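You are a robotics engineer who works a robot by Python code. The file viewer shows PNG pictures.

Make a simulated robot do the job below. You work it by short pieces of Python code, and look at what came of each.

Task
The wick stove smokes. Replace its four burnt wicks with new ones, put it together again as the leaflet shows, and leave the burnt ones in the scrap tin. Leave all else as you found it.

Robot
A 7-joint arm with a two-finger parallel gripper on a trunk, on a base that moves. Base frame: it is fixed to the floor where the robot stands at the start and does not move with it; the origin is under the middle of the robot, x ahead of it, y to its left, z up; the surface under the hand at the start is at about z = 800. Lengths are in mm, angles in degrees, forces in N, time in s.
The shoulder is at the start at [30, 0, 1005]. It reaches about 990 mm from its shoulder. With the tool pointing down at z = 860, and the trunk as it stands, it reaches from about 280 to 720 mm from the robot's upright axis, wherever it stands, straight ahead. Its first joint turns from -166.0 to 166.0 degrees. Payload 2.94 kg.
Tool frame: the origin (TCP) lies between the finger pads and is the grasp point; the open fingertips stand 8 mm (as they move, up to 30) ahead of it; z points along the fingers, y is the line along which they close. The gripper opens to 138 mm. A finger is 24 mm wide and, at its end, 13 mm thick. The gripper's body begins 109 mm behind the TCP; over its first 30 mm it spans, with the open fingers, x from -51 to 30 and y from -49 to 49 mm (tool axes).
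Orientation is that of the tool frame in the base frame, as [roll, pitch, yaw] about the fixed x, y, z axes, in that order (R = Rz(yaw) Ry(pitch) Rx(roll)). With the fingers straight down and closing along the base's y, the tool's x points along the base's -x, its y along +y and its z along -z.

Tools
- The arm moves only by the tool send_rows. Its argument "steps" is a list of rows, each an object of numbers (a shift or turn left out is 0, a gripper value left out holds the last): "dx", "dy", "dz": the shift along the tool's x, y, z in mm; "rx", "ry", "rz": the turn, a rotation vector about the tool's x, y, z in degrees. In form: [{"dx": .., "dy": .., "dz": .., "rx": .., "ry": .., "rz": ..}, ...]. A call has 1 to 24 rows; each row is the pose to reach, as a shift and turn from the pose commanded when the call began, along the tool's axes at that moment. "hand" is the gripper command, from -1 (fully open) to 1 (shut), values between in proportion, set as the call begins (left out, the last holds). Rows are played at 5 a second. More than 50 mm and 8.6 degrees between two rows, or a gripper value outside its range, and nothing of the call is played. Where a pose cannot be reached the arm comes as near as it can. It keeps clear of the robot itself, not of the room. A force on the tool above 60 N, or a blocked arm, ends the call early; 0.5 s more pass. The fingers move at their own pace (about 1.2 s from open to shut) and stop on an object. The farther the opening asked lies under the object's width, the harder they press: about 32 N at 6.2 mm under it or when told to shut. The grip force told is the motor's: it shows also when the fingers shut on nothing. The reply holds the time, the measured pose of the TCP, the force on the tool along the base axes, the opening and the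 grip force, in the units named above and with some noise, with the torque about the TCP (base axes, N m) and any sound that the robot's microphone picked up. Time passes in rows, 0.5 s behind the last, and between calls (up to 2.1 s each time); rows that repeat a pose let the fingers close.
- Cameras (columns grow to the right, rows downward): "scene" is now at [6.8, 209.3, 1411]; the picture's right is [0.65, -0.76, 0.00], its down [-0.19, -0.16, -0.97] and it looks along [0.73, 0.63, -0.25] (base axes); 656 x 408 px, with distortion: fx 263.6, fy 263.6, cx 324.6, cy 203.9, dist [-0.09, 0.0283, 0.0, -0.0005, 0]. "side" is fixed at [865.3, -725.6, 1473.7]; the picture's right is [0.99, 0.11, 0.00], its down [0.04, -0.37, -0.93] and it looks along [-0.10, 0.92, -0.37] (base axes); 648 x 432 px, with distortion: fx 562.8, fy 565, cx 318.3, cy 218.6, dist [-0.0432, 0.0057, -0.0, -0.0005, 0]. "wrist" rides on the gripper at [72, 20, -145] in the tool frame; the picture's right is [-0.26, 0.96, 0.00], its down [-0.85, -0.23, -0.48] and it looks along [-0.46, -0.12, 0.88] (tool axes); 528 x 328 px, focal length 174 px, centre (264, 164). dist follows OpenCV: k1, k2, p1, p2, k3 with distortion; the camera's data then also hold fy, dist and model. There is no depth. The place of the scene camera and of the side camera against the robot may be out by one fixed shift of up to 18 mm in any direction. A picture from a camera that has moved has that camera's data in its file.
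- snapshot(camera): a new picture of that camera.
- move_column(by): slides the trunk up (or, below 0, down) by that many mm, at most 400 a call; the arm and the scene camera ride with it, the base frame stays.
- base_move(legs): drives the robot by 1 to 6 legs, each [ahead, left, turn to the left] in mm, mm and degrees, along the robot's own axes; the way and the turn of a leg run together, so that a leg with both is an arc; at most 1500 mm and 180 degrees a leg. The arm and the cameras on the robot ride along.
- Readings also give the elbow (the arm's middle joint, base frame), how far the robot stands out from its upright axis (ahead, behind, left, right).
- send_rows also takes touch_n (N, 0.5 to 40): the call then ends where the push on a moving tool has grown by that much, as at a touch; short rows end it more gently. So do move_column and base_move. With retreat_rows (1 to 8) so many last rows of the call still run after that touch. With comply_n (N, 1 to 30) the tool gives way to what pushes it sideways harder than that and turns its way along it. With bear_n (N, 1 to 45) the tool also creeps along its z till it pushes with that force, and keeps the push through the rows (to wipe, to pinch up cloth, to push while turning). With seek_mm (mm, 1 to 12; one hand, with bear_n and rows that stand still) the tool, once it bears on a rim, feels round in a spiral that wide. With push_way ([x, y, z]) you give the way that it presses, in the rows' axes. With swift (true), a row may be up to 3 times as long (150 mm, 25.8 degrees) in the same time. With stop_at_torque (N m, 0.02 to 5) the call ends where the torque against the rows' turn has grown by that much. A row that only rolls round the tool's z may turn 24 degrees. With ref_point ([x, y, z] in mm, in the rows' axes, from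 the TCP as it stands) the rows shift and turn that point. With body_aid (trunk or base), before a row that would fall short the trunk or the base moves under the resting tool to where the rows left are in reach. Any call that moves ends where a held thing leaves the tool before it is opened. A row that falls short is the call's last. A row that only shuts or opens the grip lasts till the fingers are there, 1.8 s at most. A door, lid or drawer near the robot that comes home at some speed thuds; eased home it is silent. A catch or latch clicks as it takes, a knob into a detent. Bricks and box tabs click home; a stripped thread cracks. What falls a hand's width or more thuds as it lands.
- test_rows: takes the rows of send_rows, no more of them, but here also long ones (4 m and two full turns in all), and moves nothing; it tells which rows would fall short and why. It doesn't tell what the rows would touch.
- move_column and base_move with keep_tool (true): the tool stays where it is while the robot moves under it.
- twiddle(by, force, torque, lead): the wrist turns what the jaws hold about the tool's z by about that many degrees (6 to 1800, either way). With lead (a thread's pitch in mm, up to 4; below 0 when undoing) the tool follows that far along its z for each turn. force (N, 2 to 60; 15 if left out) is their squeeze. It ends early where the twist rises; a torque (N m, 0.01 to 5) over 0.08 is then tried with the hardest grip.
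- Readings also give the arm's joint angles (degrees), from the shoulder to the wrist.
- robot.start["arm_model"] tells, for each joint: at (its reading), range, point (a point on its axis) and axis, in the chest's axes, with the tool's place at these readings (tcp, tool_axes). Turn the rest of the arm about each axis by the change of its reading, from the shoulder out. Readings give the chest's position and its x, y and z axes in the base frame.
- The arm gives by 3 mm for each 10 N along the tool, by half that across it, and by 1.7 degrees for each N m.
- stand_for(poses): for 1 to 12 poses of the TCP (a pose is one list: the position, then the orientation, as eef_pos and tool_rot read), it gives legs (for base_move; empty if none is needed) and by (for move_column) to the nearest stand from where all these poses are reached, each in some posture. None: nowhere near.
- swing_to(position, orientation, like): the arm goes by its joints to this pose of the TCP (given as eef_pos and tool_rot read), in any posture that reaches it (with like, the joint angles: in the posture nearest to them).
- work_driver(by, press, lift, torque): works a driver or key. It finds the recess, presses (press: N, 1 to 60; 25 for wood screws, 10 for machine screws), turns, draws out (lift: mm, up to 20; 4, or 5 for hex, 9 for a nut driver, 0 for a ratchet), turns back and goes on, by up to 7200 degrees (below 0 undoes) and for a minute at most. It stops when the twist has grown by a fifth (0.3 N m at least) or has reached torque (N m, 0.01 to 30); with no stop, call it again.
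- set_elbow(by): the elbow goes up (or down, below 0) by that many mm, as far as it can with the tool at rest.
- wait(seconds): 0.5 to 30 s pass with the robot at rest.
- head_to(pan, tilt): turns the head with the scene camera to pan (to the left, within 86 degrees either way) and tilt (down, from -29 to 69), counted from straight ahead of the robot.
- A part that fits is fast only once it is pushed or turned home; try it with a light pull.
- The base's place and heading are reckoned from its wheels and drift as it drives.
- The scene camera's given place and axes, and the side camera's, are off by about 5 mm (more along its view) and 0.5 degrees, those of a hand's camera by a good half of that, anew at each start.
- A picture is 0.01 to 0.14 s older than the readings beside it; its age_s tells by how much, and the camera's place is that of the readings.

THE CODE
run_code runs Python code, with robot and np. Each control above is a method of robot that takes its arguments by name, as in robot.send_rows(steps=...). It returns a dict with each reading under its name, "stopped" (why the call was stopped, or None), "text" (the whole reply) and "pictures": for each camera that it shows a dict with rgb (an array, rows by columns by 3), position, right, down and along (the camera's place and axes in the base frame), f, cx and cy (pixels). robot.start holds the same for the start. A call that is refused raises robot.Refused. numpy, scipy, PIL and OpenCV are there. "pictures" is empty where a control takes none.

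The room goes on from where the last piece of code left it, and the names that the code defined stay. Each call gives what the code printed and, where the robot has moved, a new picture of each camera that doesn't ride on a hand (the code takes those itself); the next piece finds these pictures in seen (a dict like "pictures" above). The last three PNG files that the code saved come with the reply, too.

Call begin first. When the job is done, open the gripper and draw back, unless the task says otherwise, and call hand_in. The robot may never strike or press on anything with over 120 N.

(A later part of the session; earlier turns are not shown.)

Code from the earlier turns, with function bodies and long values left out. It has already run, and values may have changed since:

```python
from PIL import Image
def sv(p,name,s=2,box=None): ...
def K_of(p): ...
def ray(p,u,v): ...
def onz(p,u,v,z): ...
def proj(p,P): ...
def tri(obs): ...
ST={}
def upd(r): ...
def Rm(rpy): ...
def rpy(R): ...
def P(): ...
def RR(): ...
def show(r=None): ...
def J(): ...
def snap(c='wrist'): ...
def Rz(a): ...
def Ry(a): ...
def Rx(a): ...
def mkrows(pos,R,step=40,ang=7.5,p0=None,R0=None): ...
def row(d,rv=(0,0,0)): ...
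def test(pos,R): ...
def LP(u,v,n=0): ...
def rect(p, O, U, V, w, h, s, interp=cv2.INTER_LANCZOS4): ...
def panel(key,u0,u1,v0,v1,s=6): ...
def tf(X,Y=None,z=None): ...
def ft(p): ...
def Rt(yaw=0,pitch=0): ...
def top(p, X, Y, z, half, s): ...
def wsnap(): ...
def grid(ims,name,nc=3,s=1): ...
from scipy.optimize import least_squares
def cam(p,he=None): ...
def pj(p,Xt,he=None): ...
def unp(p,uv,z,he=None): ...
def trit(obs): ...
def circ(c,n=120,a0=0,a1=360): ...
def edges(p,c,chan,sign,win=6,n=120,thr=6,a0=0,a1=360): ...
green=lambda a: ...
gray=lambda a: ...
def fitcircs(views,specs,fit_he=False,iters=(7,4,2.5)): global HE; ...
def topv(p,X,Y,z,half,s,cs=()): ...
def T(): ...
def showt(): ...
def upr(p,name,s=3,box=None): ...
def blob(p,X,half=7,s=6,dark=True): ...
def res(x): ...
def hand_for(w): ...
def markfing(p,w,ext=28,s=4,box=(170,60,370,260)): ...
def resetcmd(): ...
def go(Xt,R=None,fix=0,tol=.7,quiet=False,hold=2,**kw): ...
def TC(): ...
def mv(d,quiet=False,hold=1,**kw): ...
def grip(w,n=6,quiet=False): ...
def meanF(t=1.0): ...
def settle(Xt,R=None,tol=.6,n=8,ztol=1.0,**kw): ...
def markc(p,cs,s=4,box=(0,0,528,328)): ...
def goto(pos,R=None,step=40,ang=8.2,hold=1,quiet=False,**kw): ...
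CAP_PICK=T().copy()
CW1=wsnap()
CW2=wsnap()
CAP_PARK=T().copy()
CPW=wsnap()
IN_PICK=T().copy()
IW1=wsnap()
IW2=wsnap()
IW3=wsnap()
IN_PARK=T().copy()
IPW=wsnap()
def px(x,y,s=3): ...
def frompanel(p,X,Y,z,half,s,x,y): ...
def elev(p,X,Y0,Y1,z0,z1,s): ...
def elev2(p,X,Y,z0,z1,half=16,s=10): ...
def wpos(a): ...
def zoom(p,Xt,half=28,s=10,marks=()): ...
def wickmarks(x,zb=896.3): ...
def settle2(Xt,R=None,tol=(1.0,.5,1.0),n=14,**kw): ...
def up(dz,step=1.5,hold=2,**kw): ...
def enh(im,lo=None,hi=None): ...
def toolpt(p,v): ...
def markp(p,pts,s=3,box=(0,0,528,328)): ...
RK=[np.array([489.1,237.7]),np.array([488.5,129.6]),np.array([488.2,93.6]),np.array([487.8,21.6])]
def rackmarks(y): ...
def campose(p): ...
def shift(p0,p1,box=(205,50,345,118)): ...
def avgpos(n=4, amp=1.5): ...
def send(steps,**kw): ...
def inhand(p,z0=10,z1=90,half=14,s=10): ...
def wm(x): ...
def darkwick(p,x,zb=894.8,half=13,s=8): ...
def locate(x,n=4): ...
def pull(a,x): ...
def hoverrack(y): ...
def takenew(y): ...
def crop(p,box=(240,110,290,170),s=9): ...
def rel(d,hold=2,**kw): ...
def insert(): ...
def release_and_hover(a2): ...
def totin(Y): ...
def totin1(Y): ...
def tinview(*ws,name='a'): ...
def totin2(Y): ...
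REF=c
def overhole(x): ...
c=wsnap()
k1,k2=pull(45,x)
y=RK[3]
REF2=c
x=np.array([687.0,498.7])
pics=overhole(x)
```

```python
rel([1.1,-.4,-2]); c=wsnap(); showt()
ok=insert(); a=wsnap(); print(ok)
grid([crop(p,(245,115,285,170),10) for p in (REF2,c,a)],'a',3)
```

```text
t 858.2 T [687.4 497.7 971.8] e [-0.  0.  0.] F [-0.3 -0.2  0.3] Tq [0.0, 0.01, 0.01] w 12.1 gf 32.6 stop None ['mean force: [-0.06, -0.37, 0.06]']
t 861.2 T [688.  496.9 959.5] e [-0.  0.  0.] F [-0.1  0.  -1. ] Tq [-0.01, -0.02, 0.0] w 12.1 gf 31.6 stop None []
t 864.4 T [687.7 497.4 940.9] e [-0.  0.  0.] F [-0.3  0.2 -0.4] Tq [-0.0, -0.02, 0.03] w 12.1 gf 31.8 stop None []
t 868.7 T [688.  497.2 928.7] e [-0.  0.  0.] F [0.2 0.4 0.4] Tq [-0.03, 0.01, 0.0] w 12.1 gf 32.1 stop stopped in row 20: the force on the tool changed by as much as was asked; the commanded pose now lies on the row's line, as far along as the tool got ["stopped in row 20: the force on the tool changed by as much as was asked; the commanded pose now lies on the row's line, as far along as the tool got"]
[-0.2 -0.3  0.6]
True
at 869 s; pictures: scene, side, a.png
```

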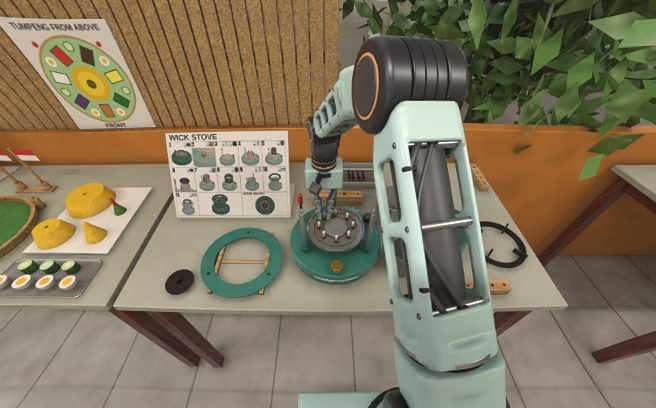

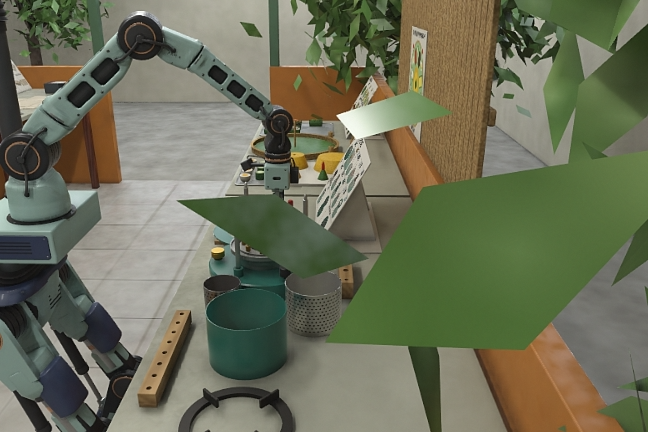

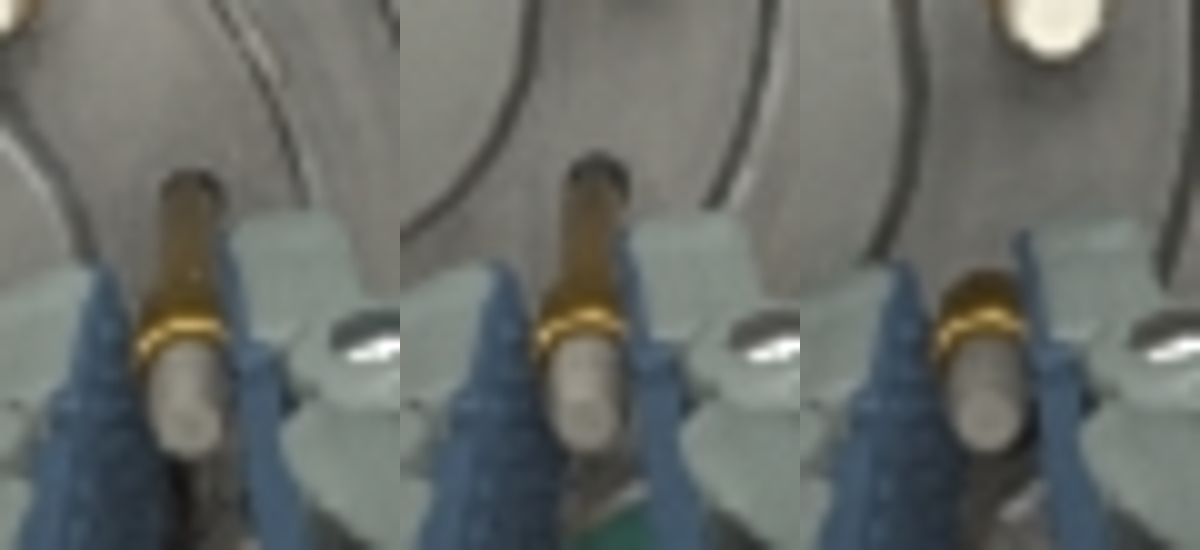

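```python
grip(22,n=4)
up(40,4,hold=1,touch_n=3)
go([651,463.5,975],Rt(0),step=12,quiet=True,hold=0)
go([651,463.5,1080],Rt(0),step=20,quiet=True,hold=0)
grip(60,quiet=True,n=2)
go([560,463.5,1080],Rt(0),step=25,quiet=True,hold=0)
go([545,455,1010],Rt(0,30),step=10,quiet=True,hold=3);E1=wsnap();J()
go([560,450,965],Rt(0,35),step=5,touch_n=3,hold=3);E2=wsnap();J()
sv(E2,'w',4,(130,20,400,220))
Image.fromarray(np.hstack([elev2(E2,*wpos(k),885,930,10,9) for k in range(0,360,45)])).save('a.png')
```

```text
t 870.5 T [687.3 499.4 929.9] e [-0.1  0.   0. ] F [0.3 1.2 2.7] Tq [-0.02, -0.04, 0.01] w 21.6 gf 0.0 stop None ['mean force: [-0.28, 0.65, 1.74]']
t 872.9 T [687.8 498.6 969.2] e [-0.  0.  0.] F [ 0.1  0.2 -0.2] Tq [0.0, 0.0, -0.04] w 21.6 gf 0.0 stop None []
J [-12.9, 2.2, 4.0, 143.2, -54.9, 10.3, 69.1] elbow [150.4, 407.1, 1512.2] base [75.7, 384.7, 6.2] trunk [-376.0, 77.0]
t 883.3 T [561.5 449.3 964.4] e [ -0.1 -35.    0. ] F [-0.  -0.2  0.3] Tq [-0.01, 0.0, 0.02] w 59.3 gf 0.0 stop None ['mean force: [0.25, 0.05, -0.15]']
J [-5.2, 12.5, 11.6, 146.5, -137.3, 17.0, 150.8] elbow [210.2, 419.1, 1501.7] base [75.7, 384.7, 6.2] trunk [-376.0, 77.0]
elev angle 25.4
elev angle 26.4
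elev angle 29.5
elev angle 33.9
elev angle 36.3
elev angle 33.7
elev angle 29.3
elev angle 26.3
at 883 s; pictures: scene, side, w.png, a.png
```

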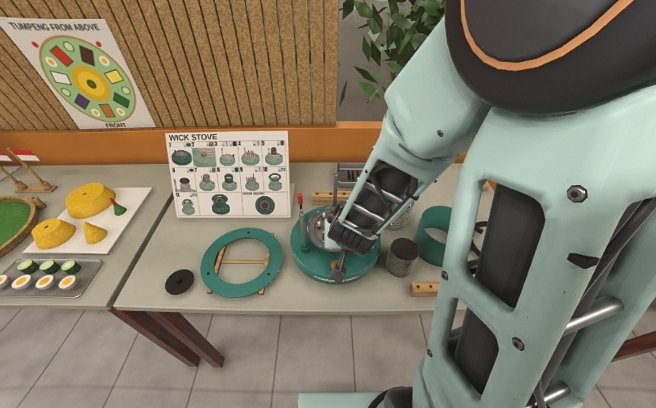

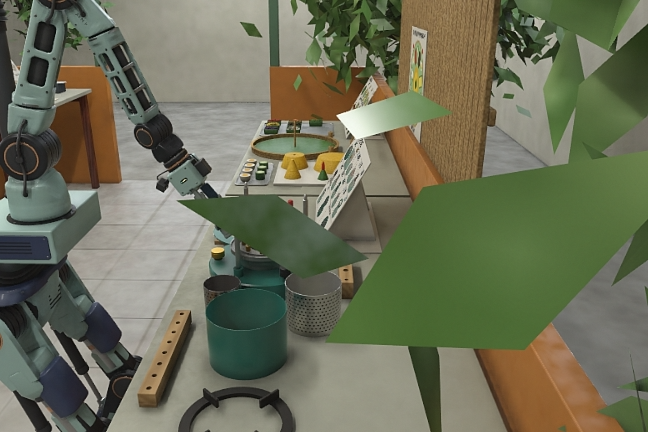

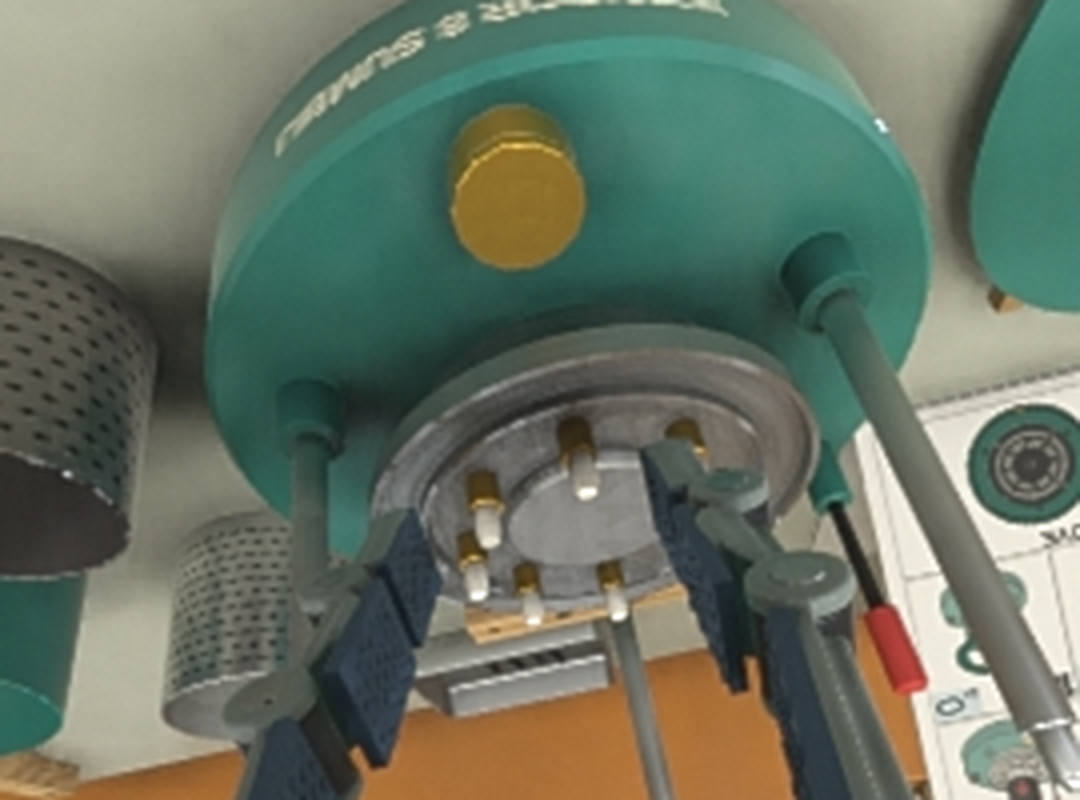

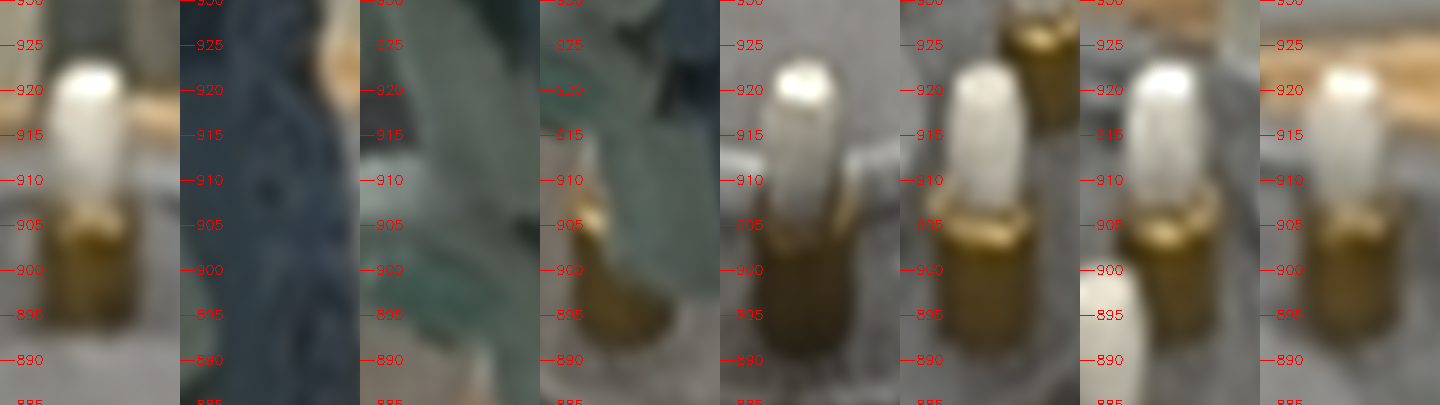

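```python
go([548,455,975],Rt(0,35),step=5,touch_n=3,hold=1,quiet=True)
grip(125,quiet=True);E3=wsnap()
Image.fromarray(np.hstack([elev2(E3,*wpos(k),885,930,10,9) for k in range(0,360,45)])).save('a.png')
sv(E3,'w',4,(130,20,400,220))
go([545,455,1010],Rt(0,30),step=5,quiet=True,hold=1,hand=hand_for(93));J()
go([560,463.5,1085],Rt(0),step=8,ang=3,quiet=True,hold=1);J()
```

```text
t 884.1 T [555.2 453.  968.3] e [ -0.1 -34.8  -0.1] F [-0.6  0.8  0.3] Tq [0.04, 0.05, 0.01] w 59.3 gf 0.0 stop None ['out of reach, approached as far as the arm can: row 3 (row 3: joint 4 at its end (1 is at the shoulder); short by 6.0 mm and 0.0 degrees)']
Traceback (most recent call last):
  File "code95", line 2, in <module>
    go([548,455,975],Rt(0,35),step=5,touch_n=3,hold=1,quiet=True)
    ~~^^^^^^^^^^^^^^^^^^^^^^^^^^^^^^^^^^^^^^^^^^^^^^^^^^^^^^^^^^^
  File "code23", line 27, in go
    r=goto(tf(Xt),R,hold=hold,**kw)
  File "code48", line 23, in goto
    r=send(rows,**kw)
  File "code71", line 19, in send
    resetcmd(); showt(); raise RuntimeError('off command %s'%ft(P()-pp))
                         ^^^^^^^^^^^^^^^^^^^^^^^^^^^^^^^^^^^^^^^^^^^^^^^
RuntimeError: off command [ 7.2 -2.  -6.7]
at 884 s; pictures: scene, side
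```

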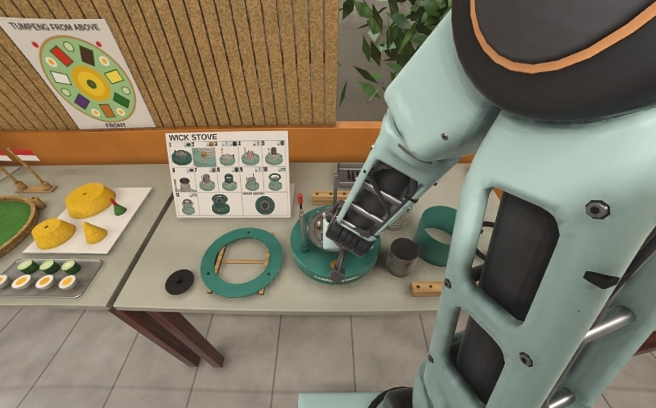

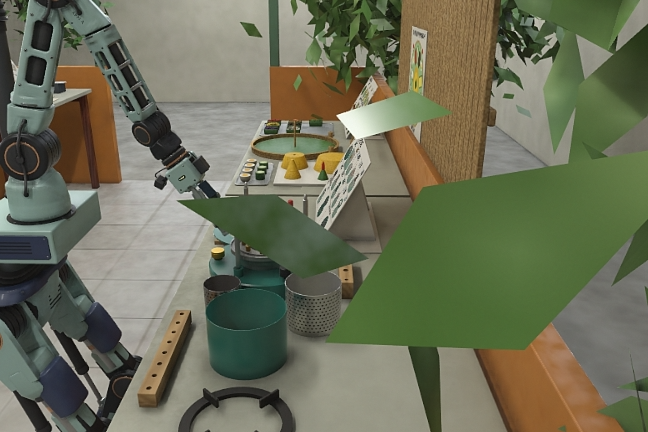

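```python
grip(115);E3=wsnap()
Image.fromarray(np.hstack([elev2(E3,*wpos(k),885,930,10,9) for k in range(0,360,45)])).save('a.png')
sv(E3,'w',4,(130,20,400,220))
grip(70,quiet=True,n=4)
go([550,455,1010],Rt(0,29),step=5,ang=1,quiet=True,hold=1);J()
go([560,463.5,1085],Rt(0),step=8,ang=2,quiet=True,hold=1);J()
```

```text
t 886.1 T [556.  454.4 969.6] e [ -0.  -34.4  -0.1] F [ 0.   0.4 -0.4] Tq [-0.01, -0.01, 0.01] w 114.9 gf 0.1 stop None ['mean force: [0.03, -0.23, -0.09]']
elev angle 26.2
elev angle 27.3
elev angle 30.5
elev angle 34.9
elev angle 37.2
elev angle 34.6
elev angle 30.2
elev angle 27.2
J [-9.5, 2.7, 6.8, 141.4, -44.0, 11.2, 57.4] elbow [153.3, 407.0, 1517.2] base [75.7, 384.7, 6.2] trunk [-376.0, 77.0]
J [-5.9, 11.0, 6.7, 109.2, -1.2, 59.8, 12.7] elbow [203.4, 414.7, 1504.8] base [75.7, 384.7, 6.2] trunk [-376.0, 77.0]
at 893 s; pictures: scene, side, a.png, w.png
```

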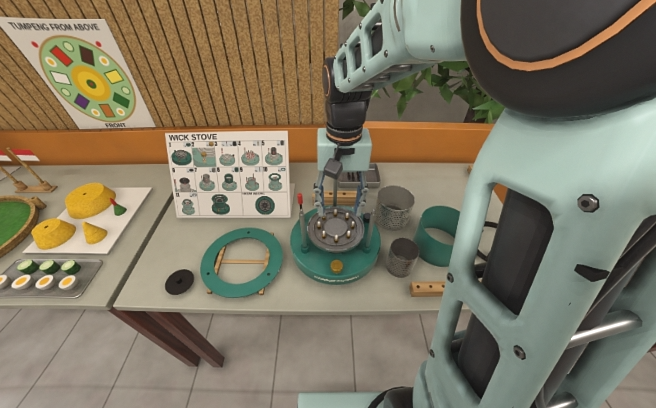

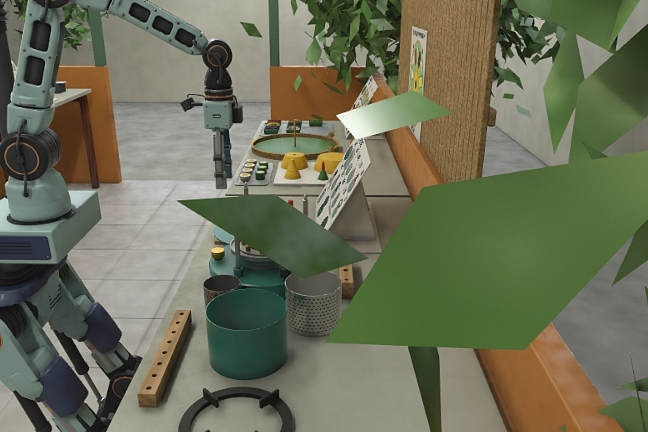

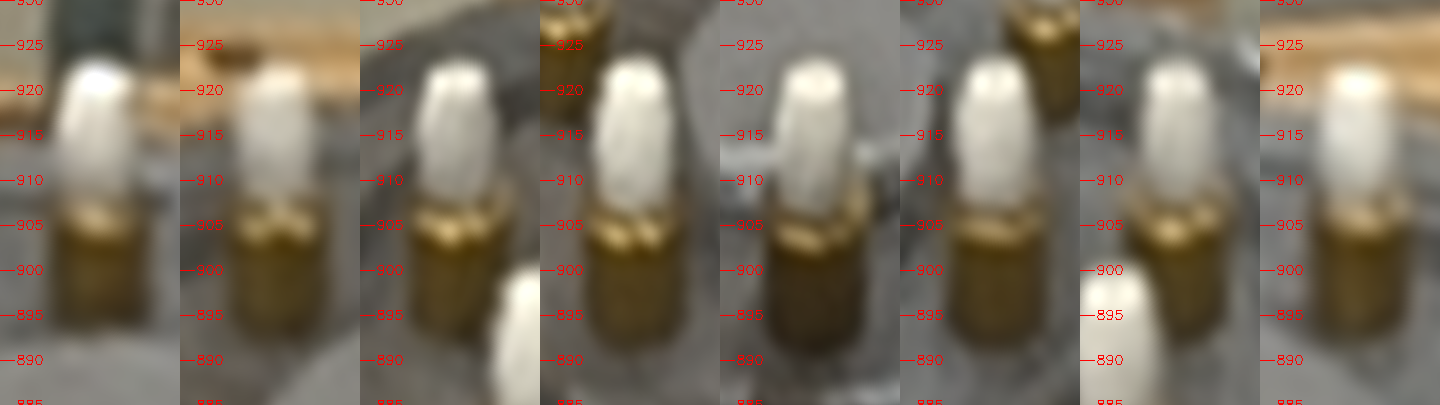

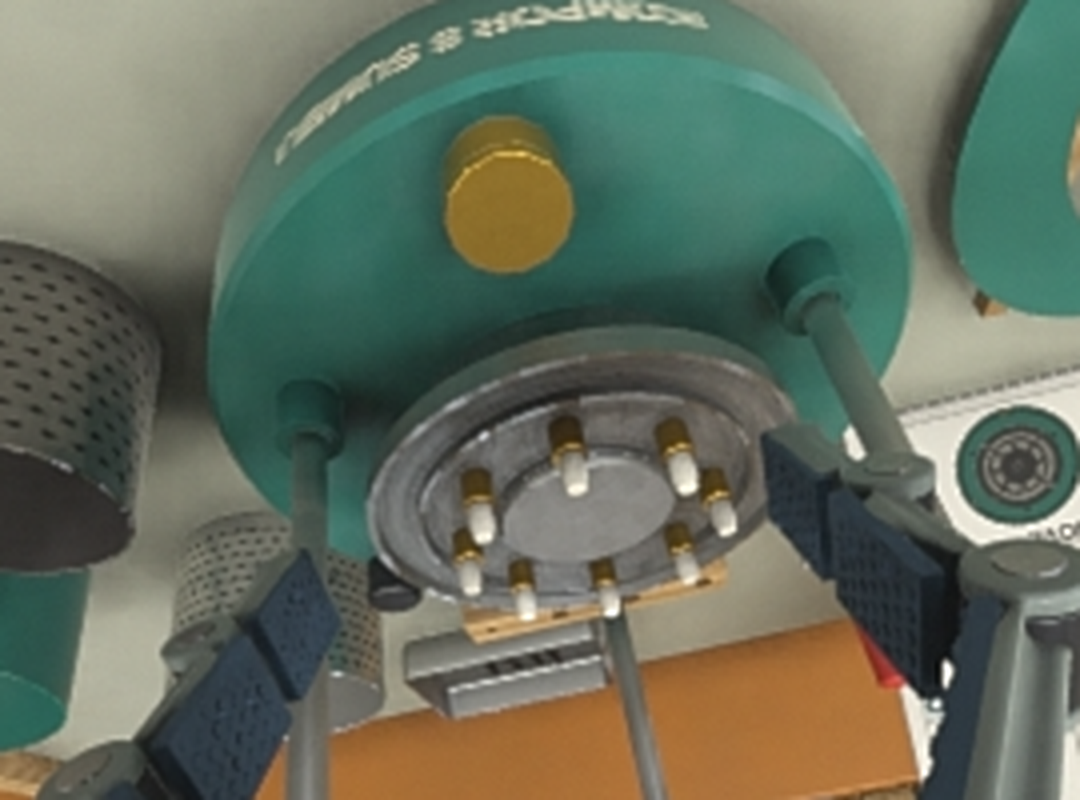

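```python
go([575.5,271,1085],Rt(0),step=30,quiet=True,hold=0,hand=hand_for(93))
go([575.5,271,935],Rt(0),step=15,quiet=True,hold=1)
e,pics=avgpos(2);print(e)
sv(zoom(pics[-1],[575.5,271,880],70,6,[[575.5,271,889.5,40]]),'a',1)
print(IN_PICK,IN_PARK,ft(campose(IPW)[0]),ft(campose(IW1)[0]))
```

```text
[577.3 270.6 936.8]
[651.2 463.1 985.7] [575.6 271.  891.4] [575.4 269.7 891.4] [650.2 463.3 984.8]
at 899 s; pictures: scene, side, a.png
```

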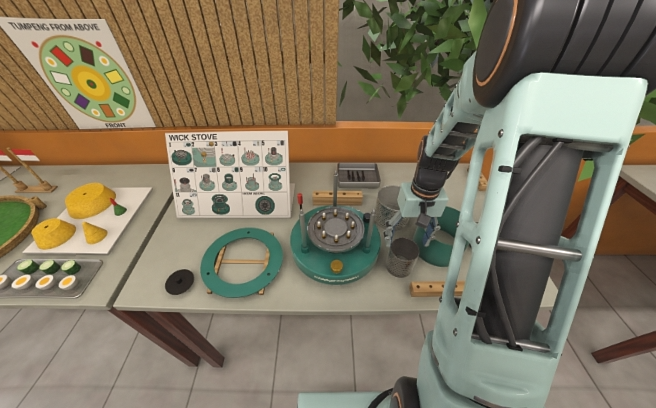

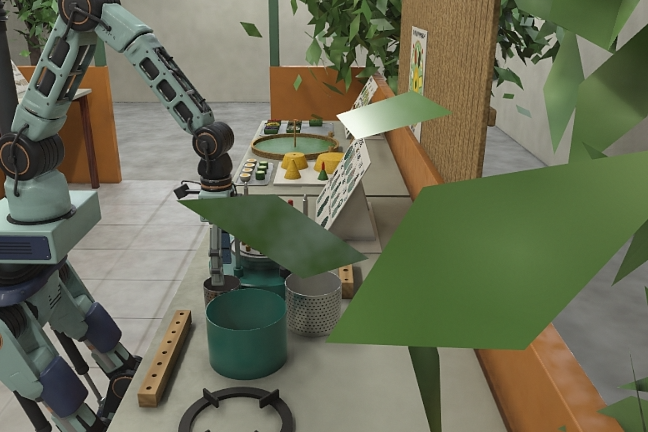

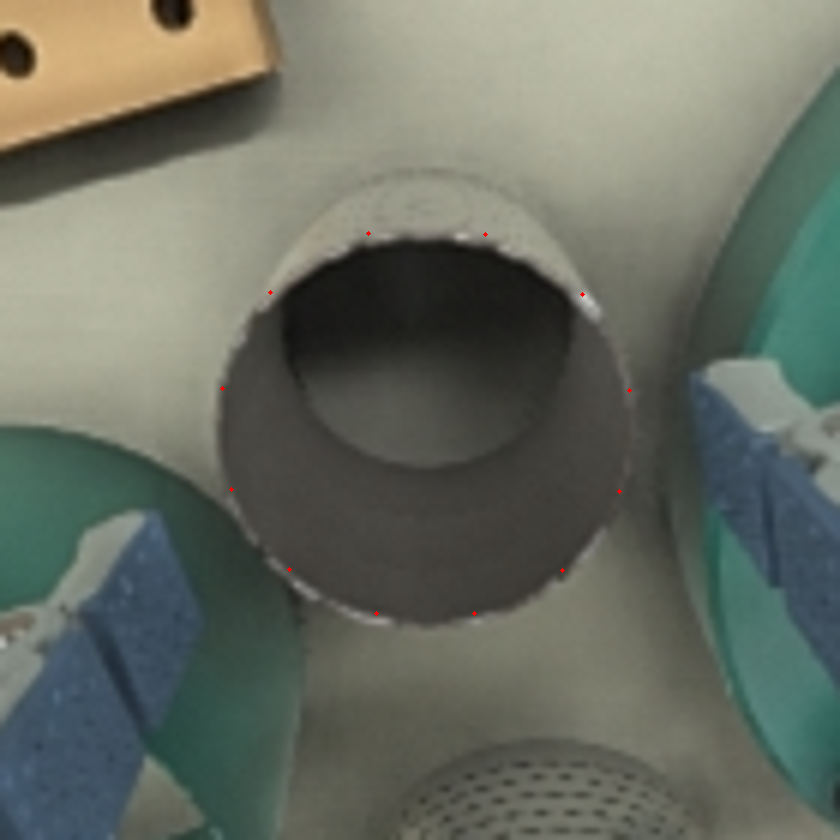

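```python
go([575.8,270.6,891.5],Rt(0),step=3,touch_n=3,quiet=True); assert not ST['stopped']
grip(84,n=3,quiet=True);grip(68,n=5); a=wsnap()
go([575.8,270.6,930],Rt(0),step=5,touch_n=4,quiet=True,hold=0)
go([575.8,270.6,1142],Rt(0),step=20,quiet=True,hold=0)
go([650.8,463.5,1142],Rt(0),step=25,quiet=True,hold=0)
go([650.8,463.5,1050],Rt(0),step=12,quiet=True,hold=1)
go([650.8,463.5,1028],Rt(0),step=4,touch_n=3,quiet=True)
e,pics=avgpos(2);print(e)
go([650.8,463.5,1027.5],Rt(0),hold=3); b=wsnap()
grid([p['rgb'][60:200,195:335] for p in (IW1,a,IW3,b)],'w',2,5)
```

```text
t 905.7 T [576.8 269.8 890.6] e [0.3 0.  0.1] F [ 1.  -0.1  0.5] Tq [0.07, -0.01, 0.01] w 81.9 gf 32.2 stop None ['mean force: [-0.08, -0.25, 0.44]']
[ 651.2  464.  1028.4]
t 919.6 T [ 650.8  464.  1027.3] e [-0.3  0.   0.1] F [-0.3 -1.3 -1.4] Tq [-0.01, -0.01, -0.01] w 81.9 gf 31.7 stop None ['mean force: [-0.4, -0.15, -1.0]']
at 920 s; pictures: scene, side, w.png
```

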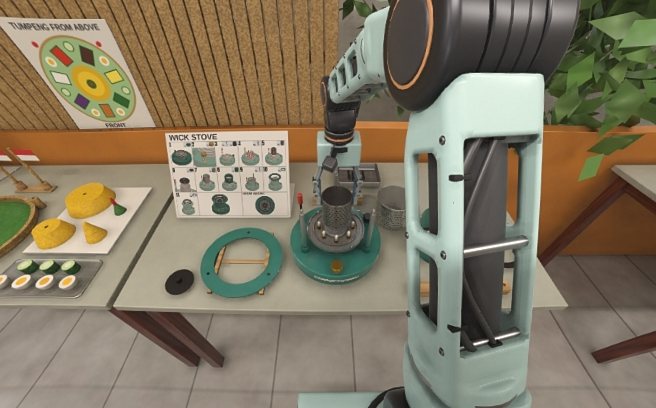

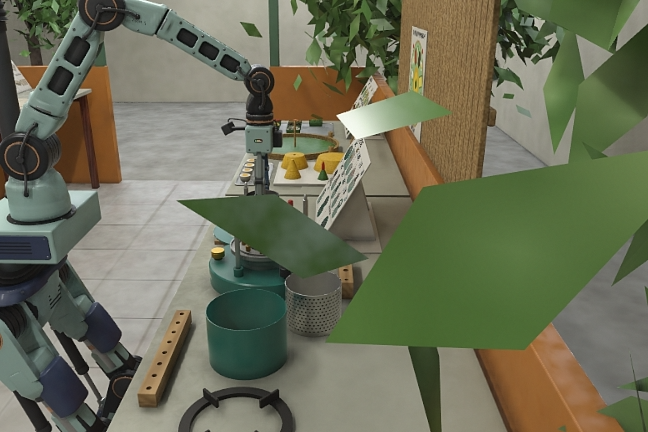

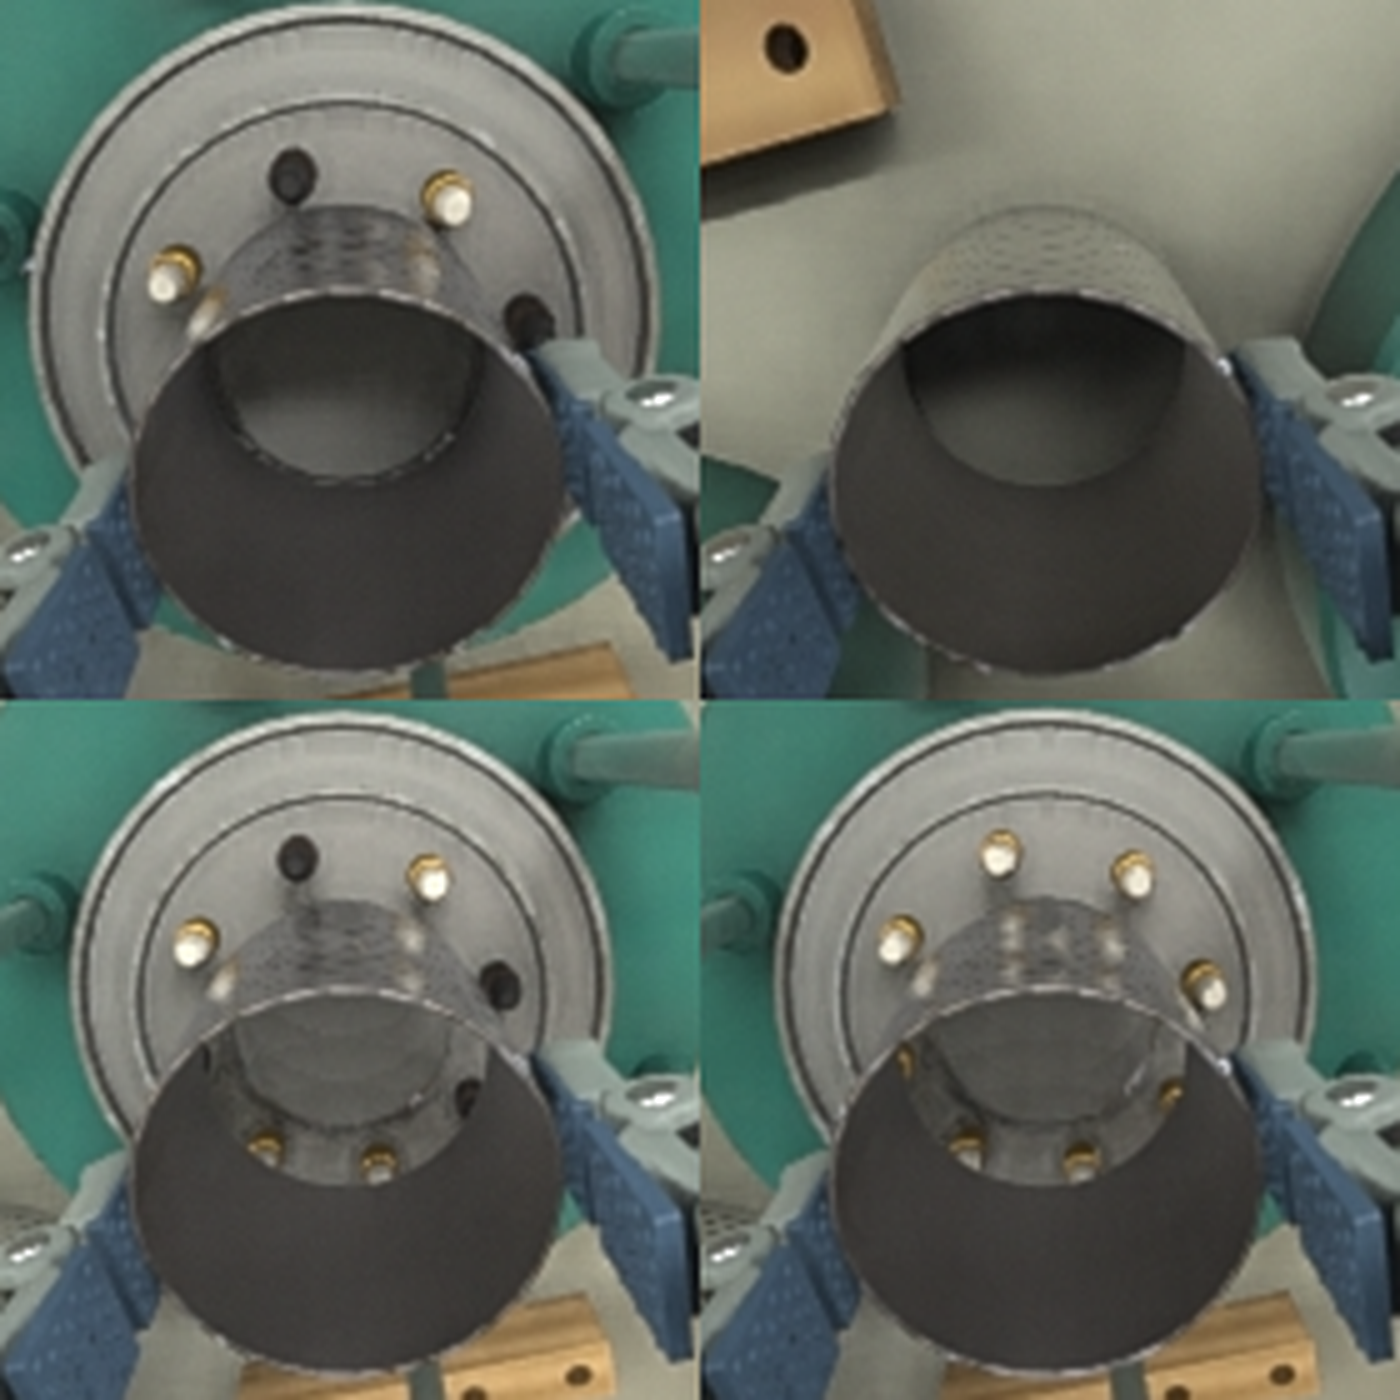

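```python
go([650.8,463.5,998],Rt(0),step=1.5,touch_n=2.5); a=wsnap()
if not ST['stopped']:
    up(-16,.8,hold=1,comply_n=1,touch_n=3)
print(meanF(1)); b=wsnap()
grid([p['rgb'][60:200,195:335] for p in (IW2,a,IW1,b)],'w',2,5)
```

```text
t 924.2 T [650.3 462.6 998.1] e [-0.3  0.   0.1] F [ 0.   0.2 -0.8] Tq [0.06, 0.02, 0.01] w 81.9 gf 31.8 stop None ['mean force: [0.07, -0.04, -1.17]']
t 928.4 T [649.7 462.9 984.2] e [-0.2  0.   0.1] F [ 0.8 -0.2  0.5] Tq [0.02, 0.02, -0.02] w 81.9 gf 32.0 stop stopped in row 19: the force on the tool changed by as much as was asked; the commanded pose now lies on the row's line, as far along as the tool got ["stopped in row 19: the force on the tool changed by as much as was asked; the commanded pose now lies on the row's line, as far along as the tool got"]
[-0.1 -0.1  0.3]
at 929 s; pictures: scene, side, w.png
```

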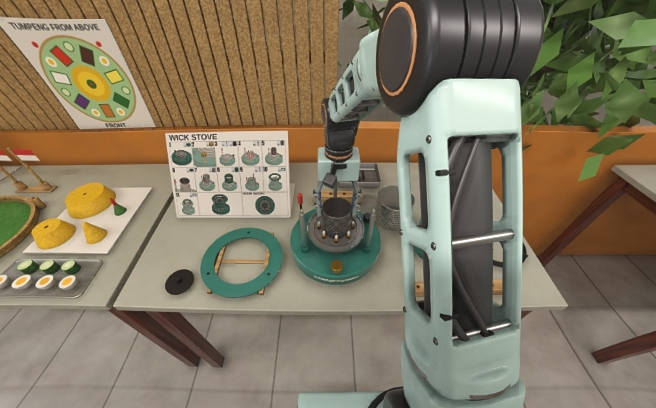

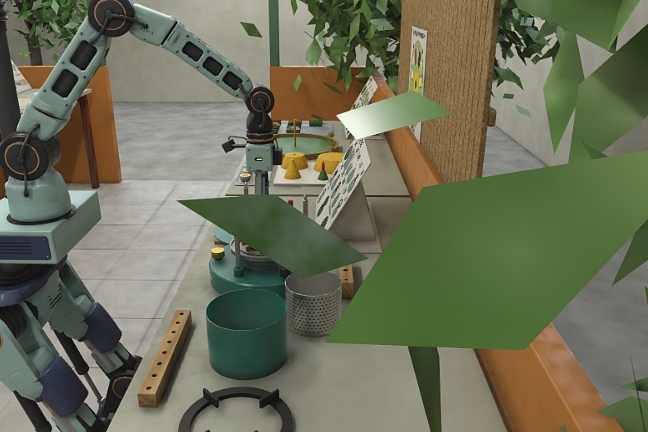

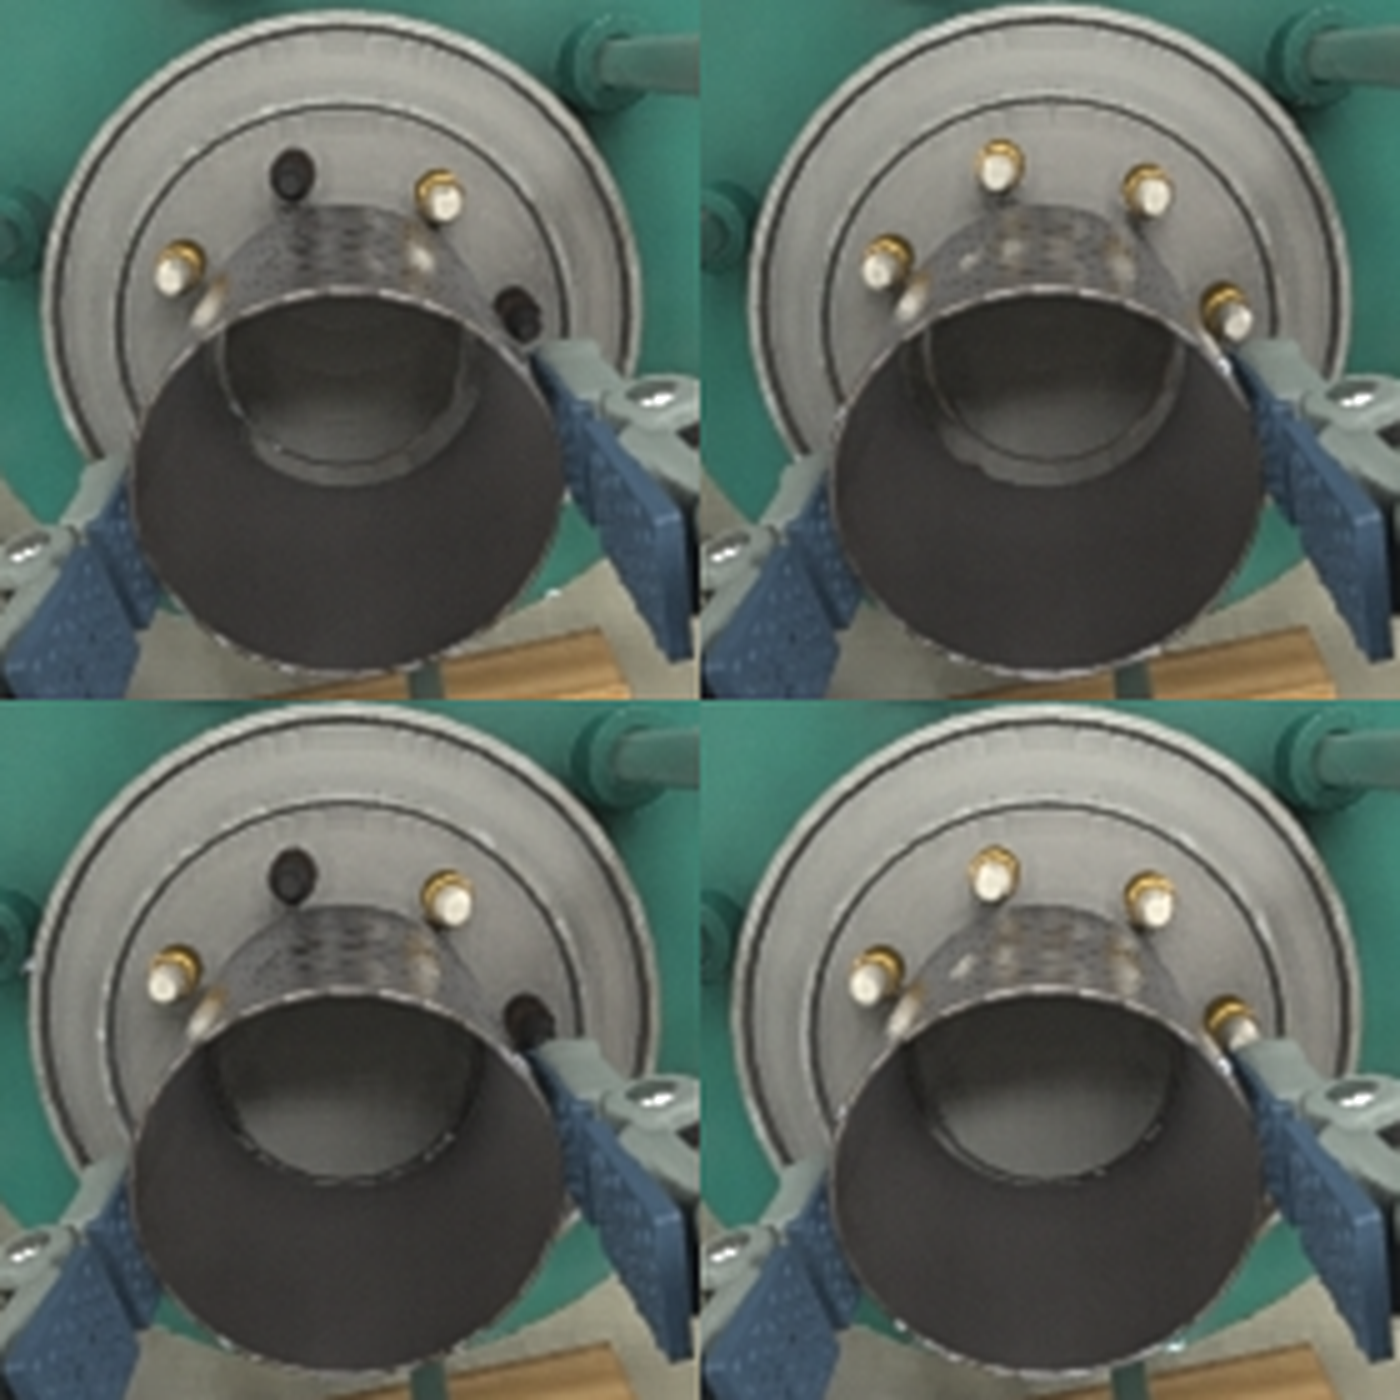

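```python
grip(95,n=4,quiet=True)
up(35,4,hold=2,touch_n=3); a=wsnap()
go([651,463.5,1095],Rt(0),step=20,quiet=True,hold=0)
go([518.2,925.5,1095],Rt(0),step=35,quiet=True,hold=0,hand=hand_for(30))
go([518.2,925.5,875],Rt(0),step=25,quiet=True)
e,pics=avgpos(2);print(e)
print(CAP_PICK,CAP_PARK,ft(campose(CW1)[0]),ft(campose(CPW)[0]))
cc=fitcircs(pics,[([519,926,810,41.7],gray,1)],iters=(4,2)); print(cc)
grid([zoom(a,[651,463.5,970],60,6,[[650.7,463.4,983.5,40]]),zoom(pics[-1],[518.2,925.5,815],60,6,[[519,926,810,41.7],[519,926,824.5,8]])],'a',2)
```

```text
t 933.0 T [ 649.8  464.  1020.2] e [-0.2  0.   0.1] F [-0.1  0.7 -0.5] Tq [0.01, 0.03, -0.01] w 94.7 gf 0.0 stop None ['mean force: [-0.08, 0.06, -0.26]']
[521.  926.9 872.7]
[ 649.7  462.4 1017.4] [518.2 925.7 842. ] [ 649.8  461.5 1017.3] [517.4 926.1 841.6]
med res 0.0 5
[array([ 448.7,  945.9, 1017.4,    1.2])]
at 942 s; pictures: scene, side, a.png
```

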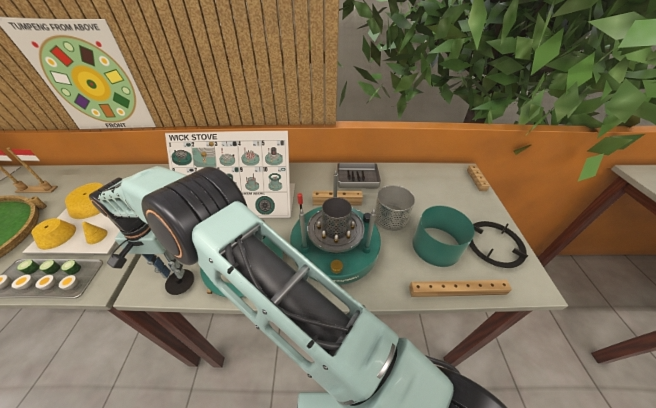

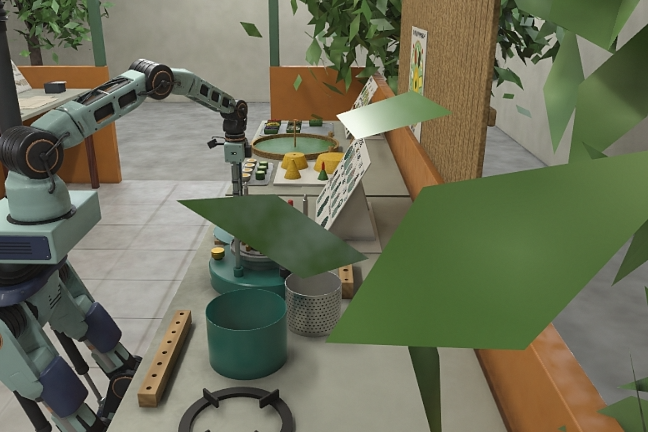

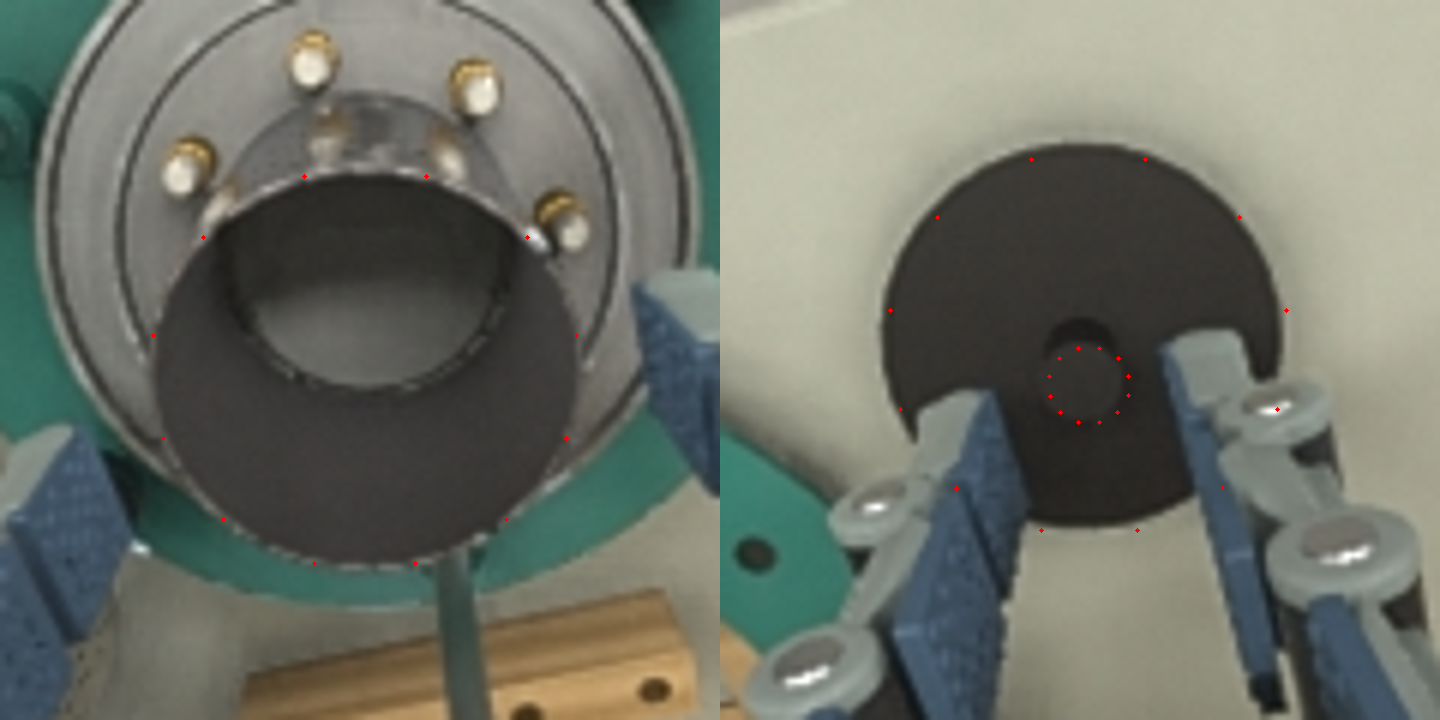

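```python
go([517.8,925.5,842],Rt(0),step=2.5,touch_n=3,quiet=True); assert not ST['stopped']
grip(19,n=3,quiet=True);grip(0,n=5); a=wsnap()
go([517.8,925.5,880],Rt(0),step=6,quiet=True,hold=0)
go([520,920,1095],Rt(0),step=25,quiet=True,hold=0)
go([650.6,463.4,1095],Rt(0),step=30,quiet=True,hold=0)
go([650.6,463.4,1036],Rt(0),step=8,quiet=True,hold=1)
e,pics=avgpos(2);print(e)
go([650.6,463.4,1032],Rt(0),step=2,touch_n=2.5,hold=3); b=wsnap()
def toolcirc(p,zt,r,chan=gray,sign=1,a0=0,a1=360):
    # centre of a circle at tool depth zt, relative to the tool (table axes)
    tp=ft(campose(p)[0]); c=np.array([tp[0],tp[1],tp[2]-zt,r])
    for win in (4,2,2):
        e=edges(p,c,chan,sign,win,a0=a0,a1=a1); X=unp(p,e,c[2])
        s=least_squares(lambda v:np.hypot(X[:,0]-v[0],X[:,1]-v[1])-v[2],[c[0],c[1],c[3]],loss='cauchy',f_scale=.3); c[[0,1,3]]=s.x
    return np.round([c[0]-tp[0],c[1]-tp[1],c[3],len(e)],2).tolist()
for n,p in dict(CW1=CW1,CW2=CW2,a=a,b=b).items(): print(n,toolcirc(p,31.7,41.7))
grid([p['rgb'][60:200,195:335] for p in (CW2,b)],'w',2,5.5)
```

```text
t 948.0 T [516.6 925.1 843.2] e [ 0.   0.1 -0.1] F [ 0.1 -0.5  0.1] Tq [-0.01, 0.0, -0.01] w 16.0 gf 31.3 stop None ['mean force: [0.35, 0.21, 0.05]']
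[ 650.6  463.7 1036.4]
t 960.9 T [ 649.3  462.7 1032. ] e [ 0.1 -0.1 -0.1] F [-0.1 -1.2 -0.6] Tq [-0.02, -0.03, 0.01] w 16.0 gf 32.3 stop None ['mean force: [-0.22, -0.02, -0.87]']
CW1 [0.38, 0.11, 41.78, 84.0]
CW2 [0.38, 0.16, 41.76, 82.0]
a [1.29, 0.25, 41.39, 88.0]
b [1.36, 0.44, 41.41, 63.0]
at 961 s; pictures: scene, side, w.png
```

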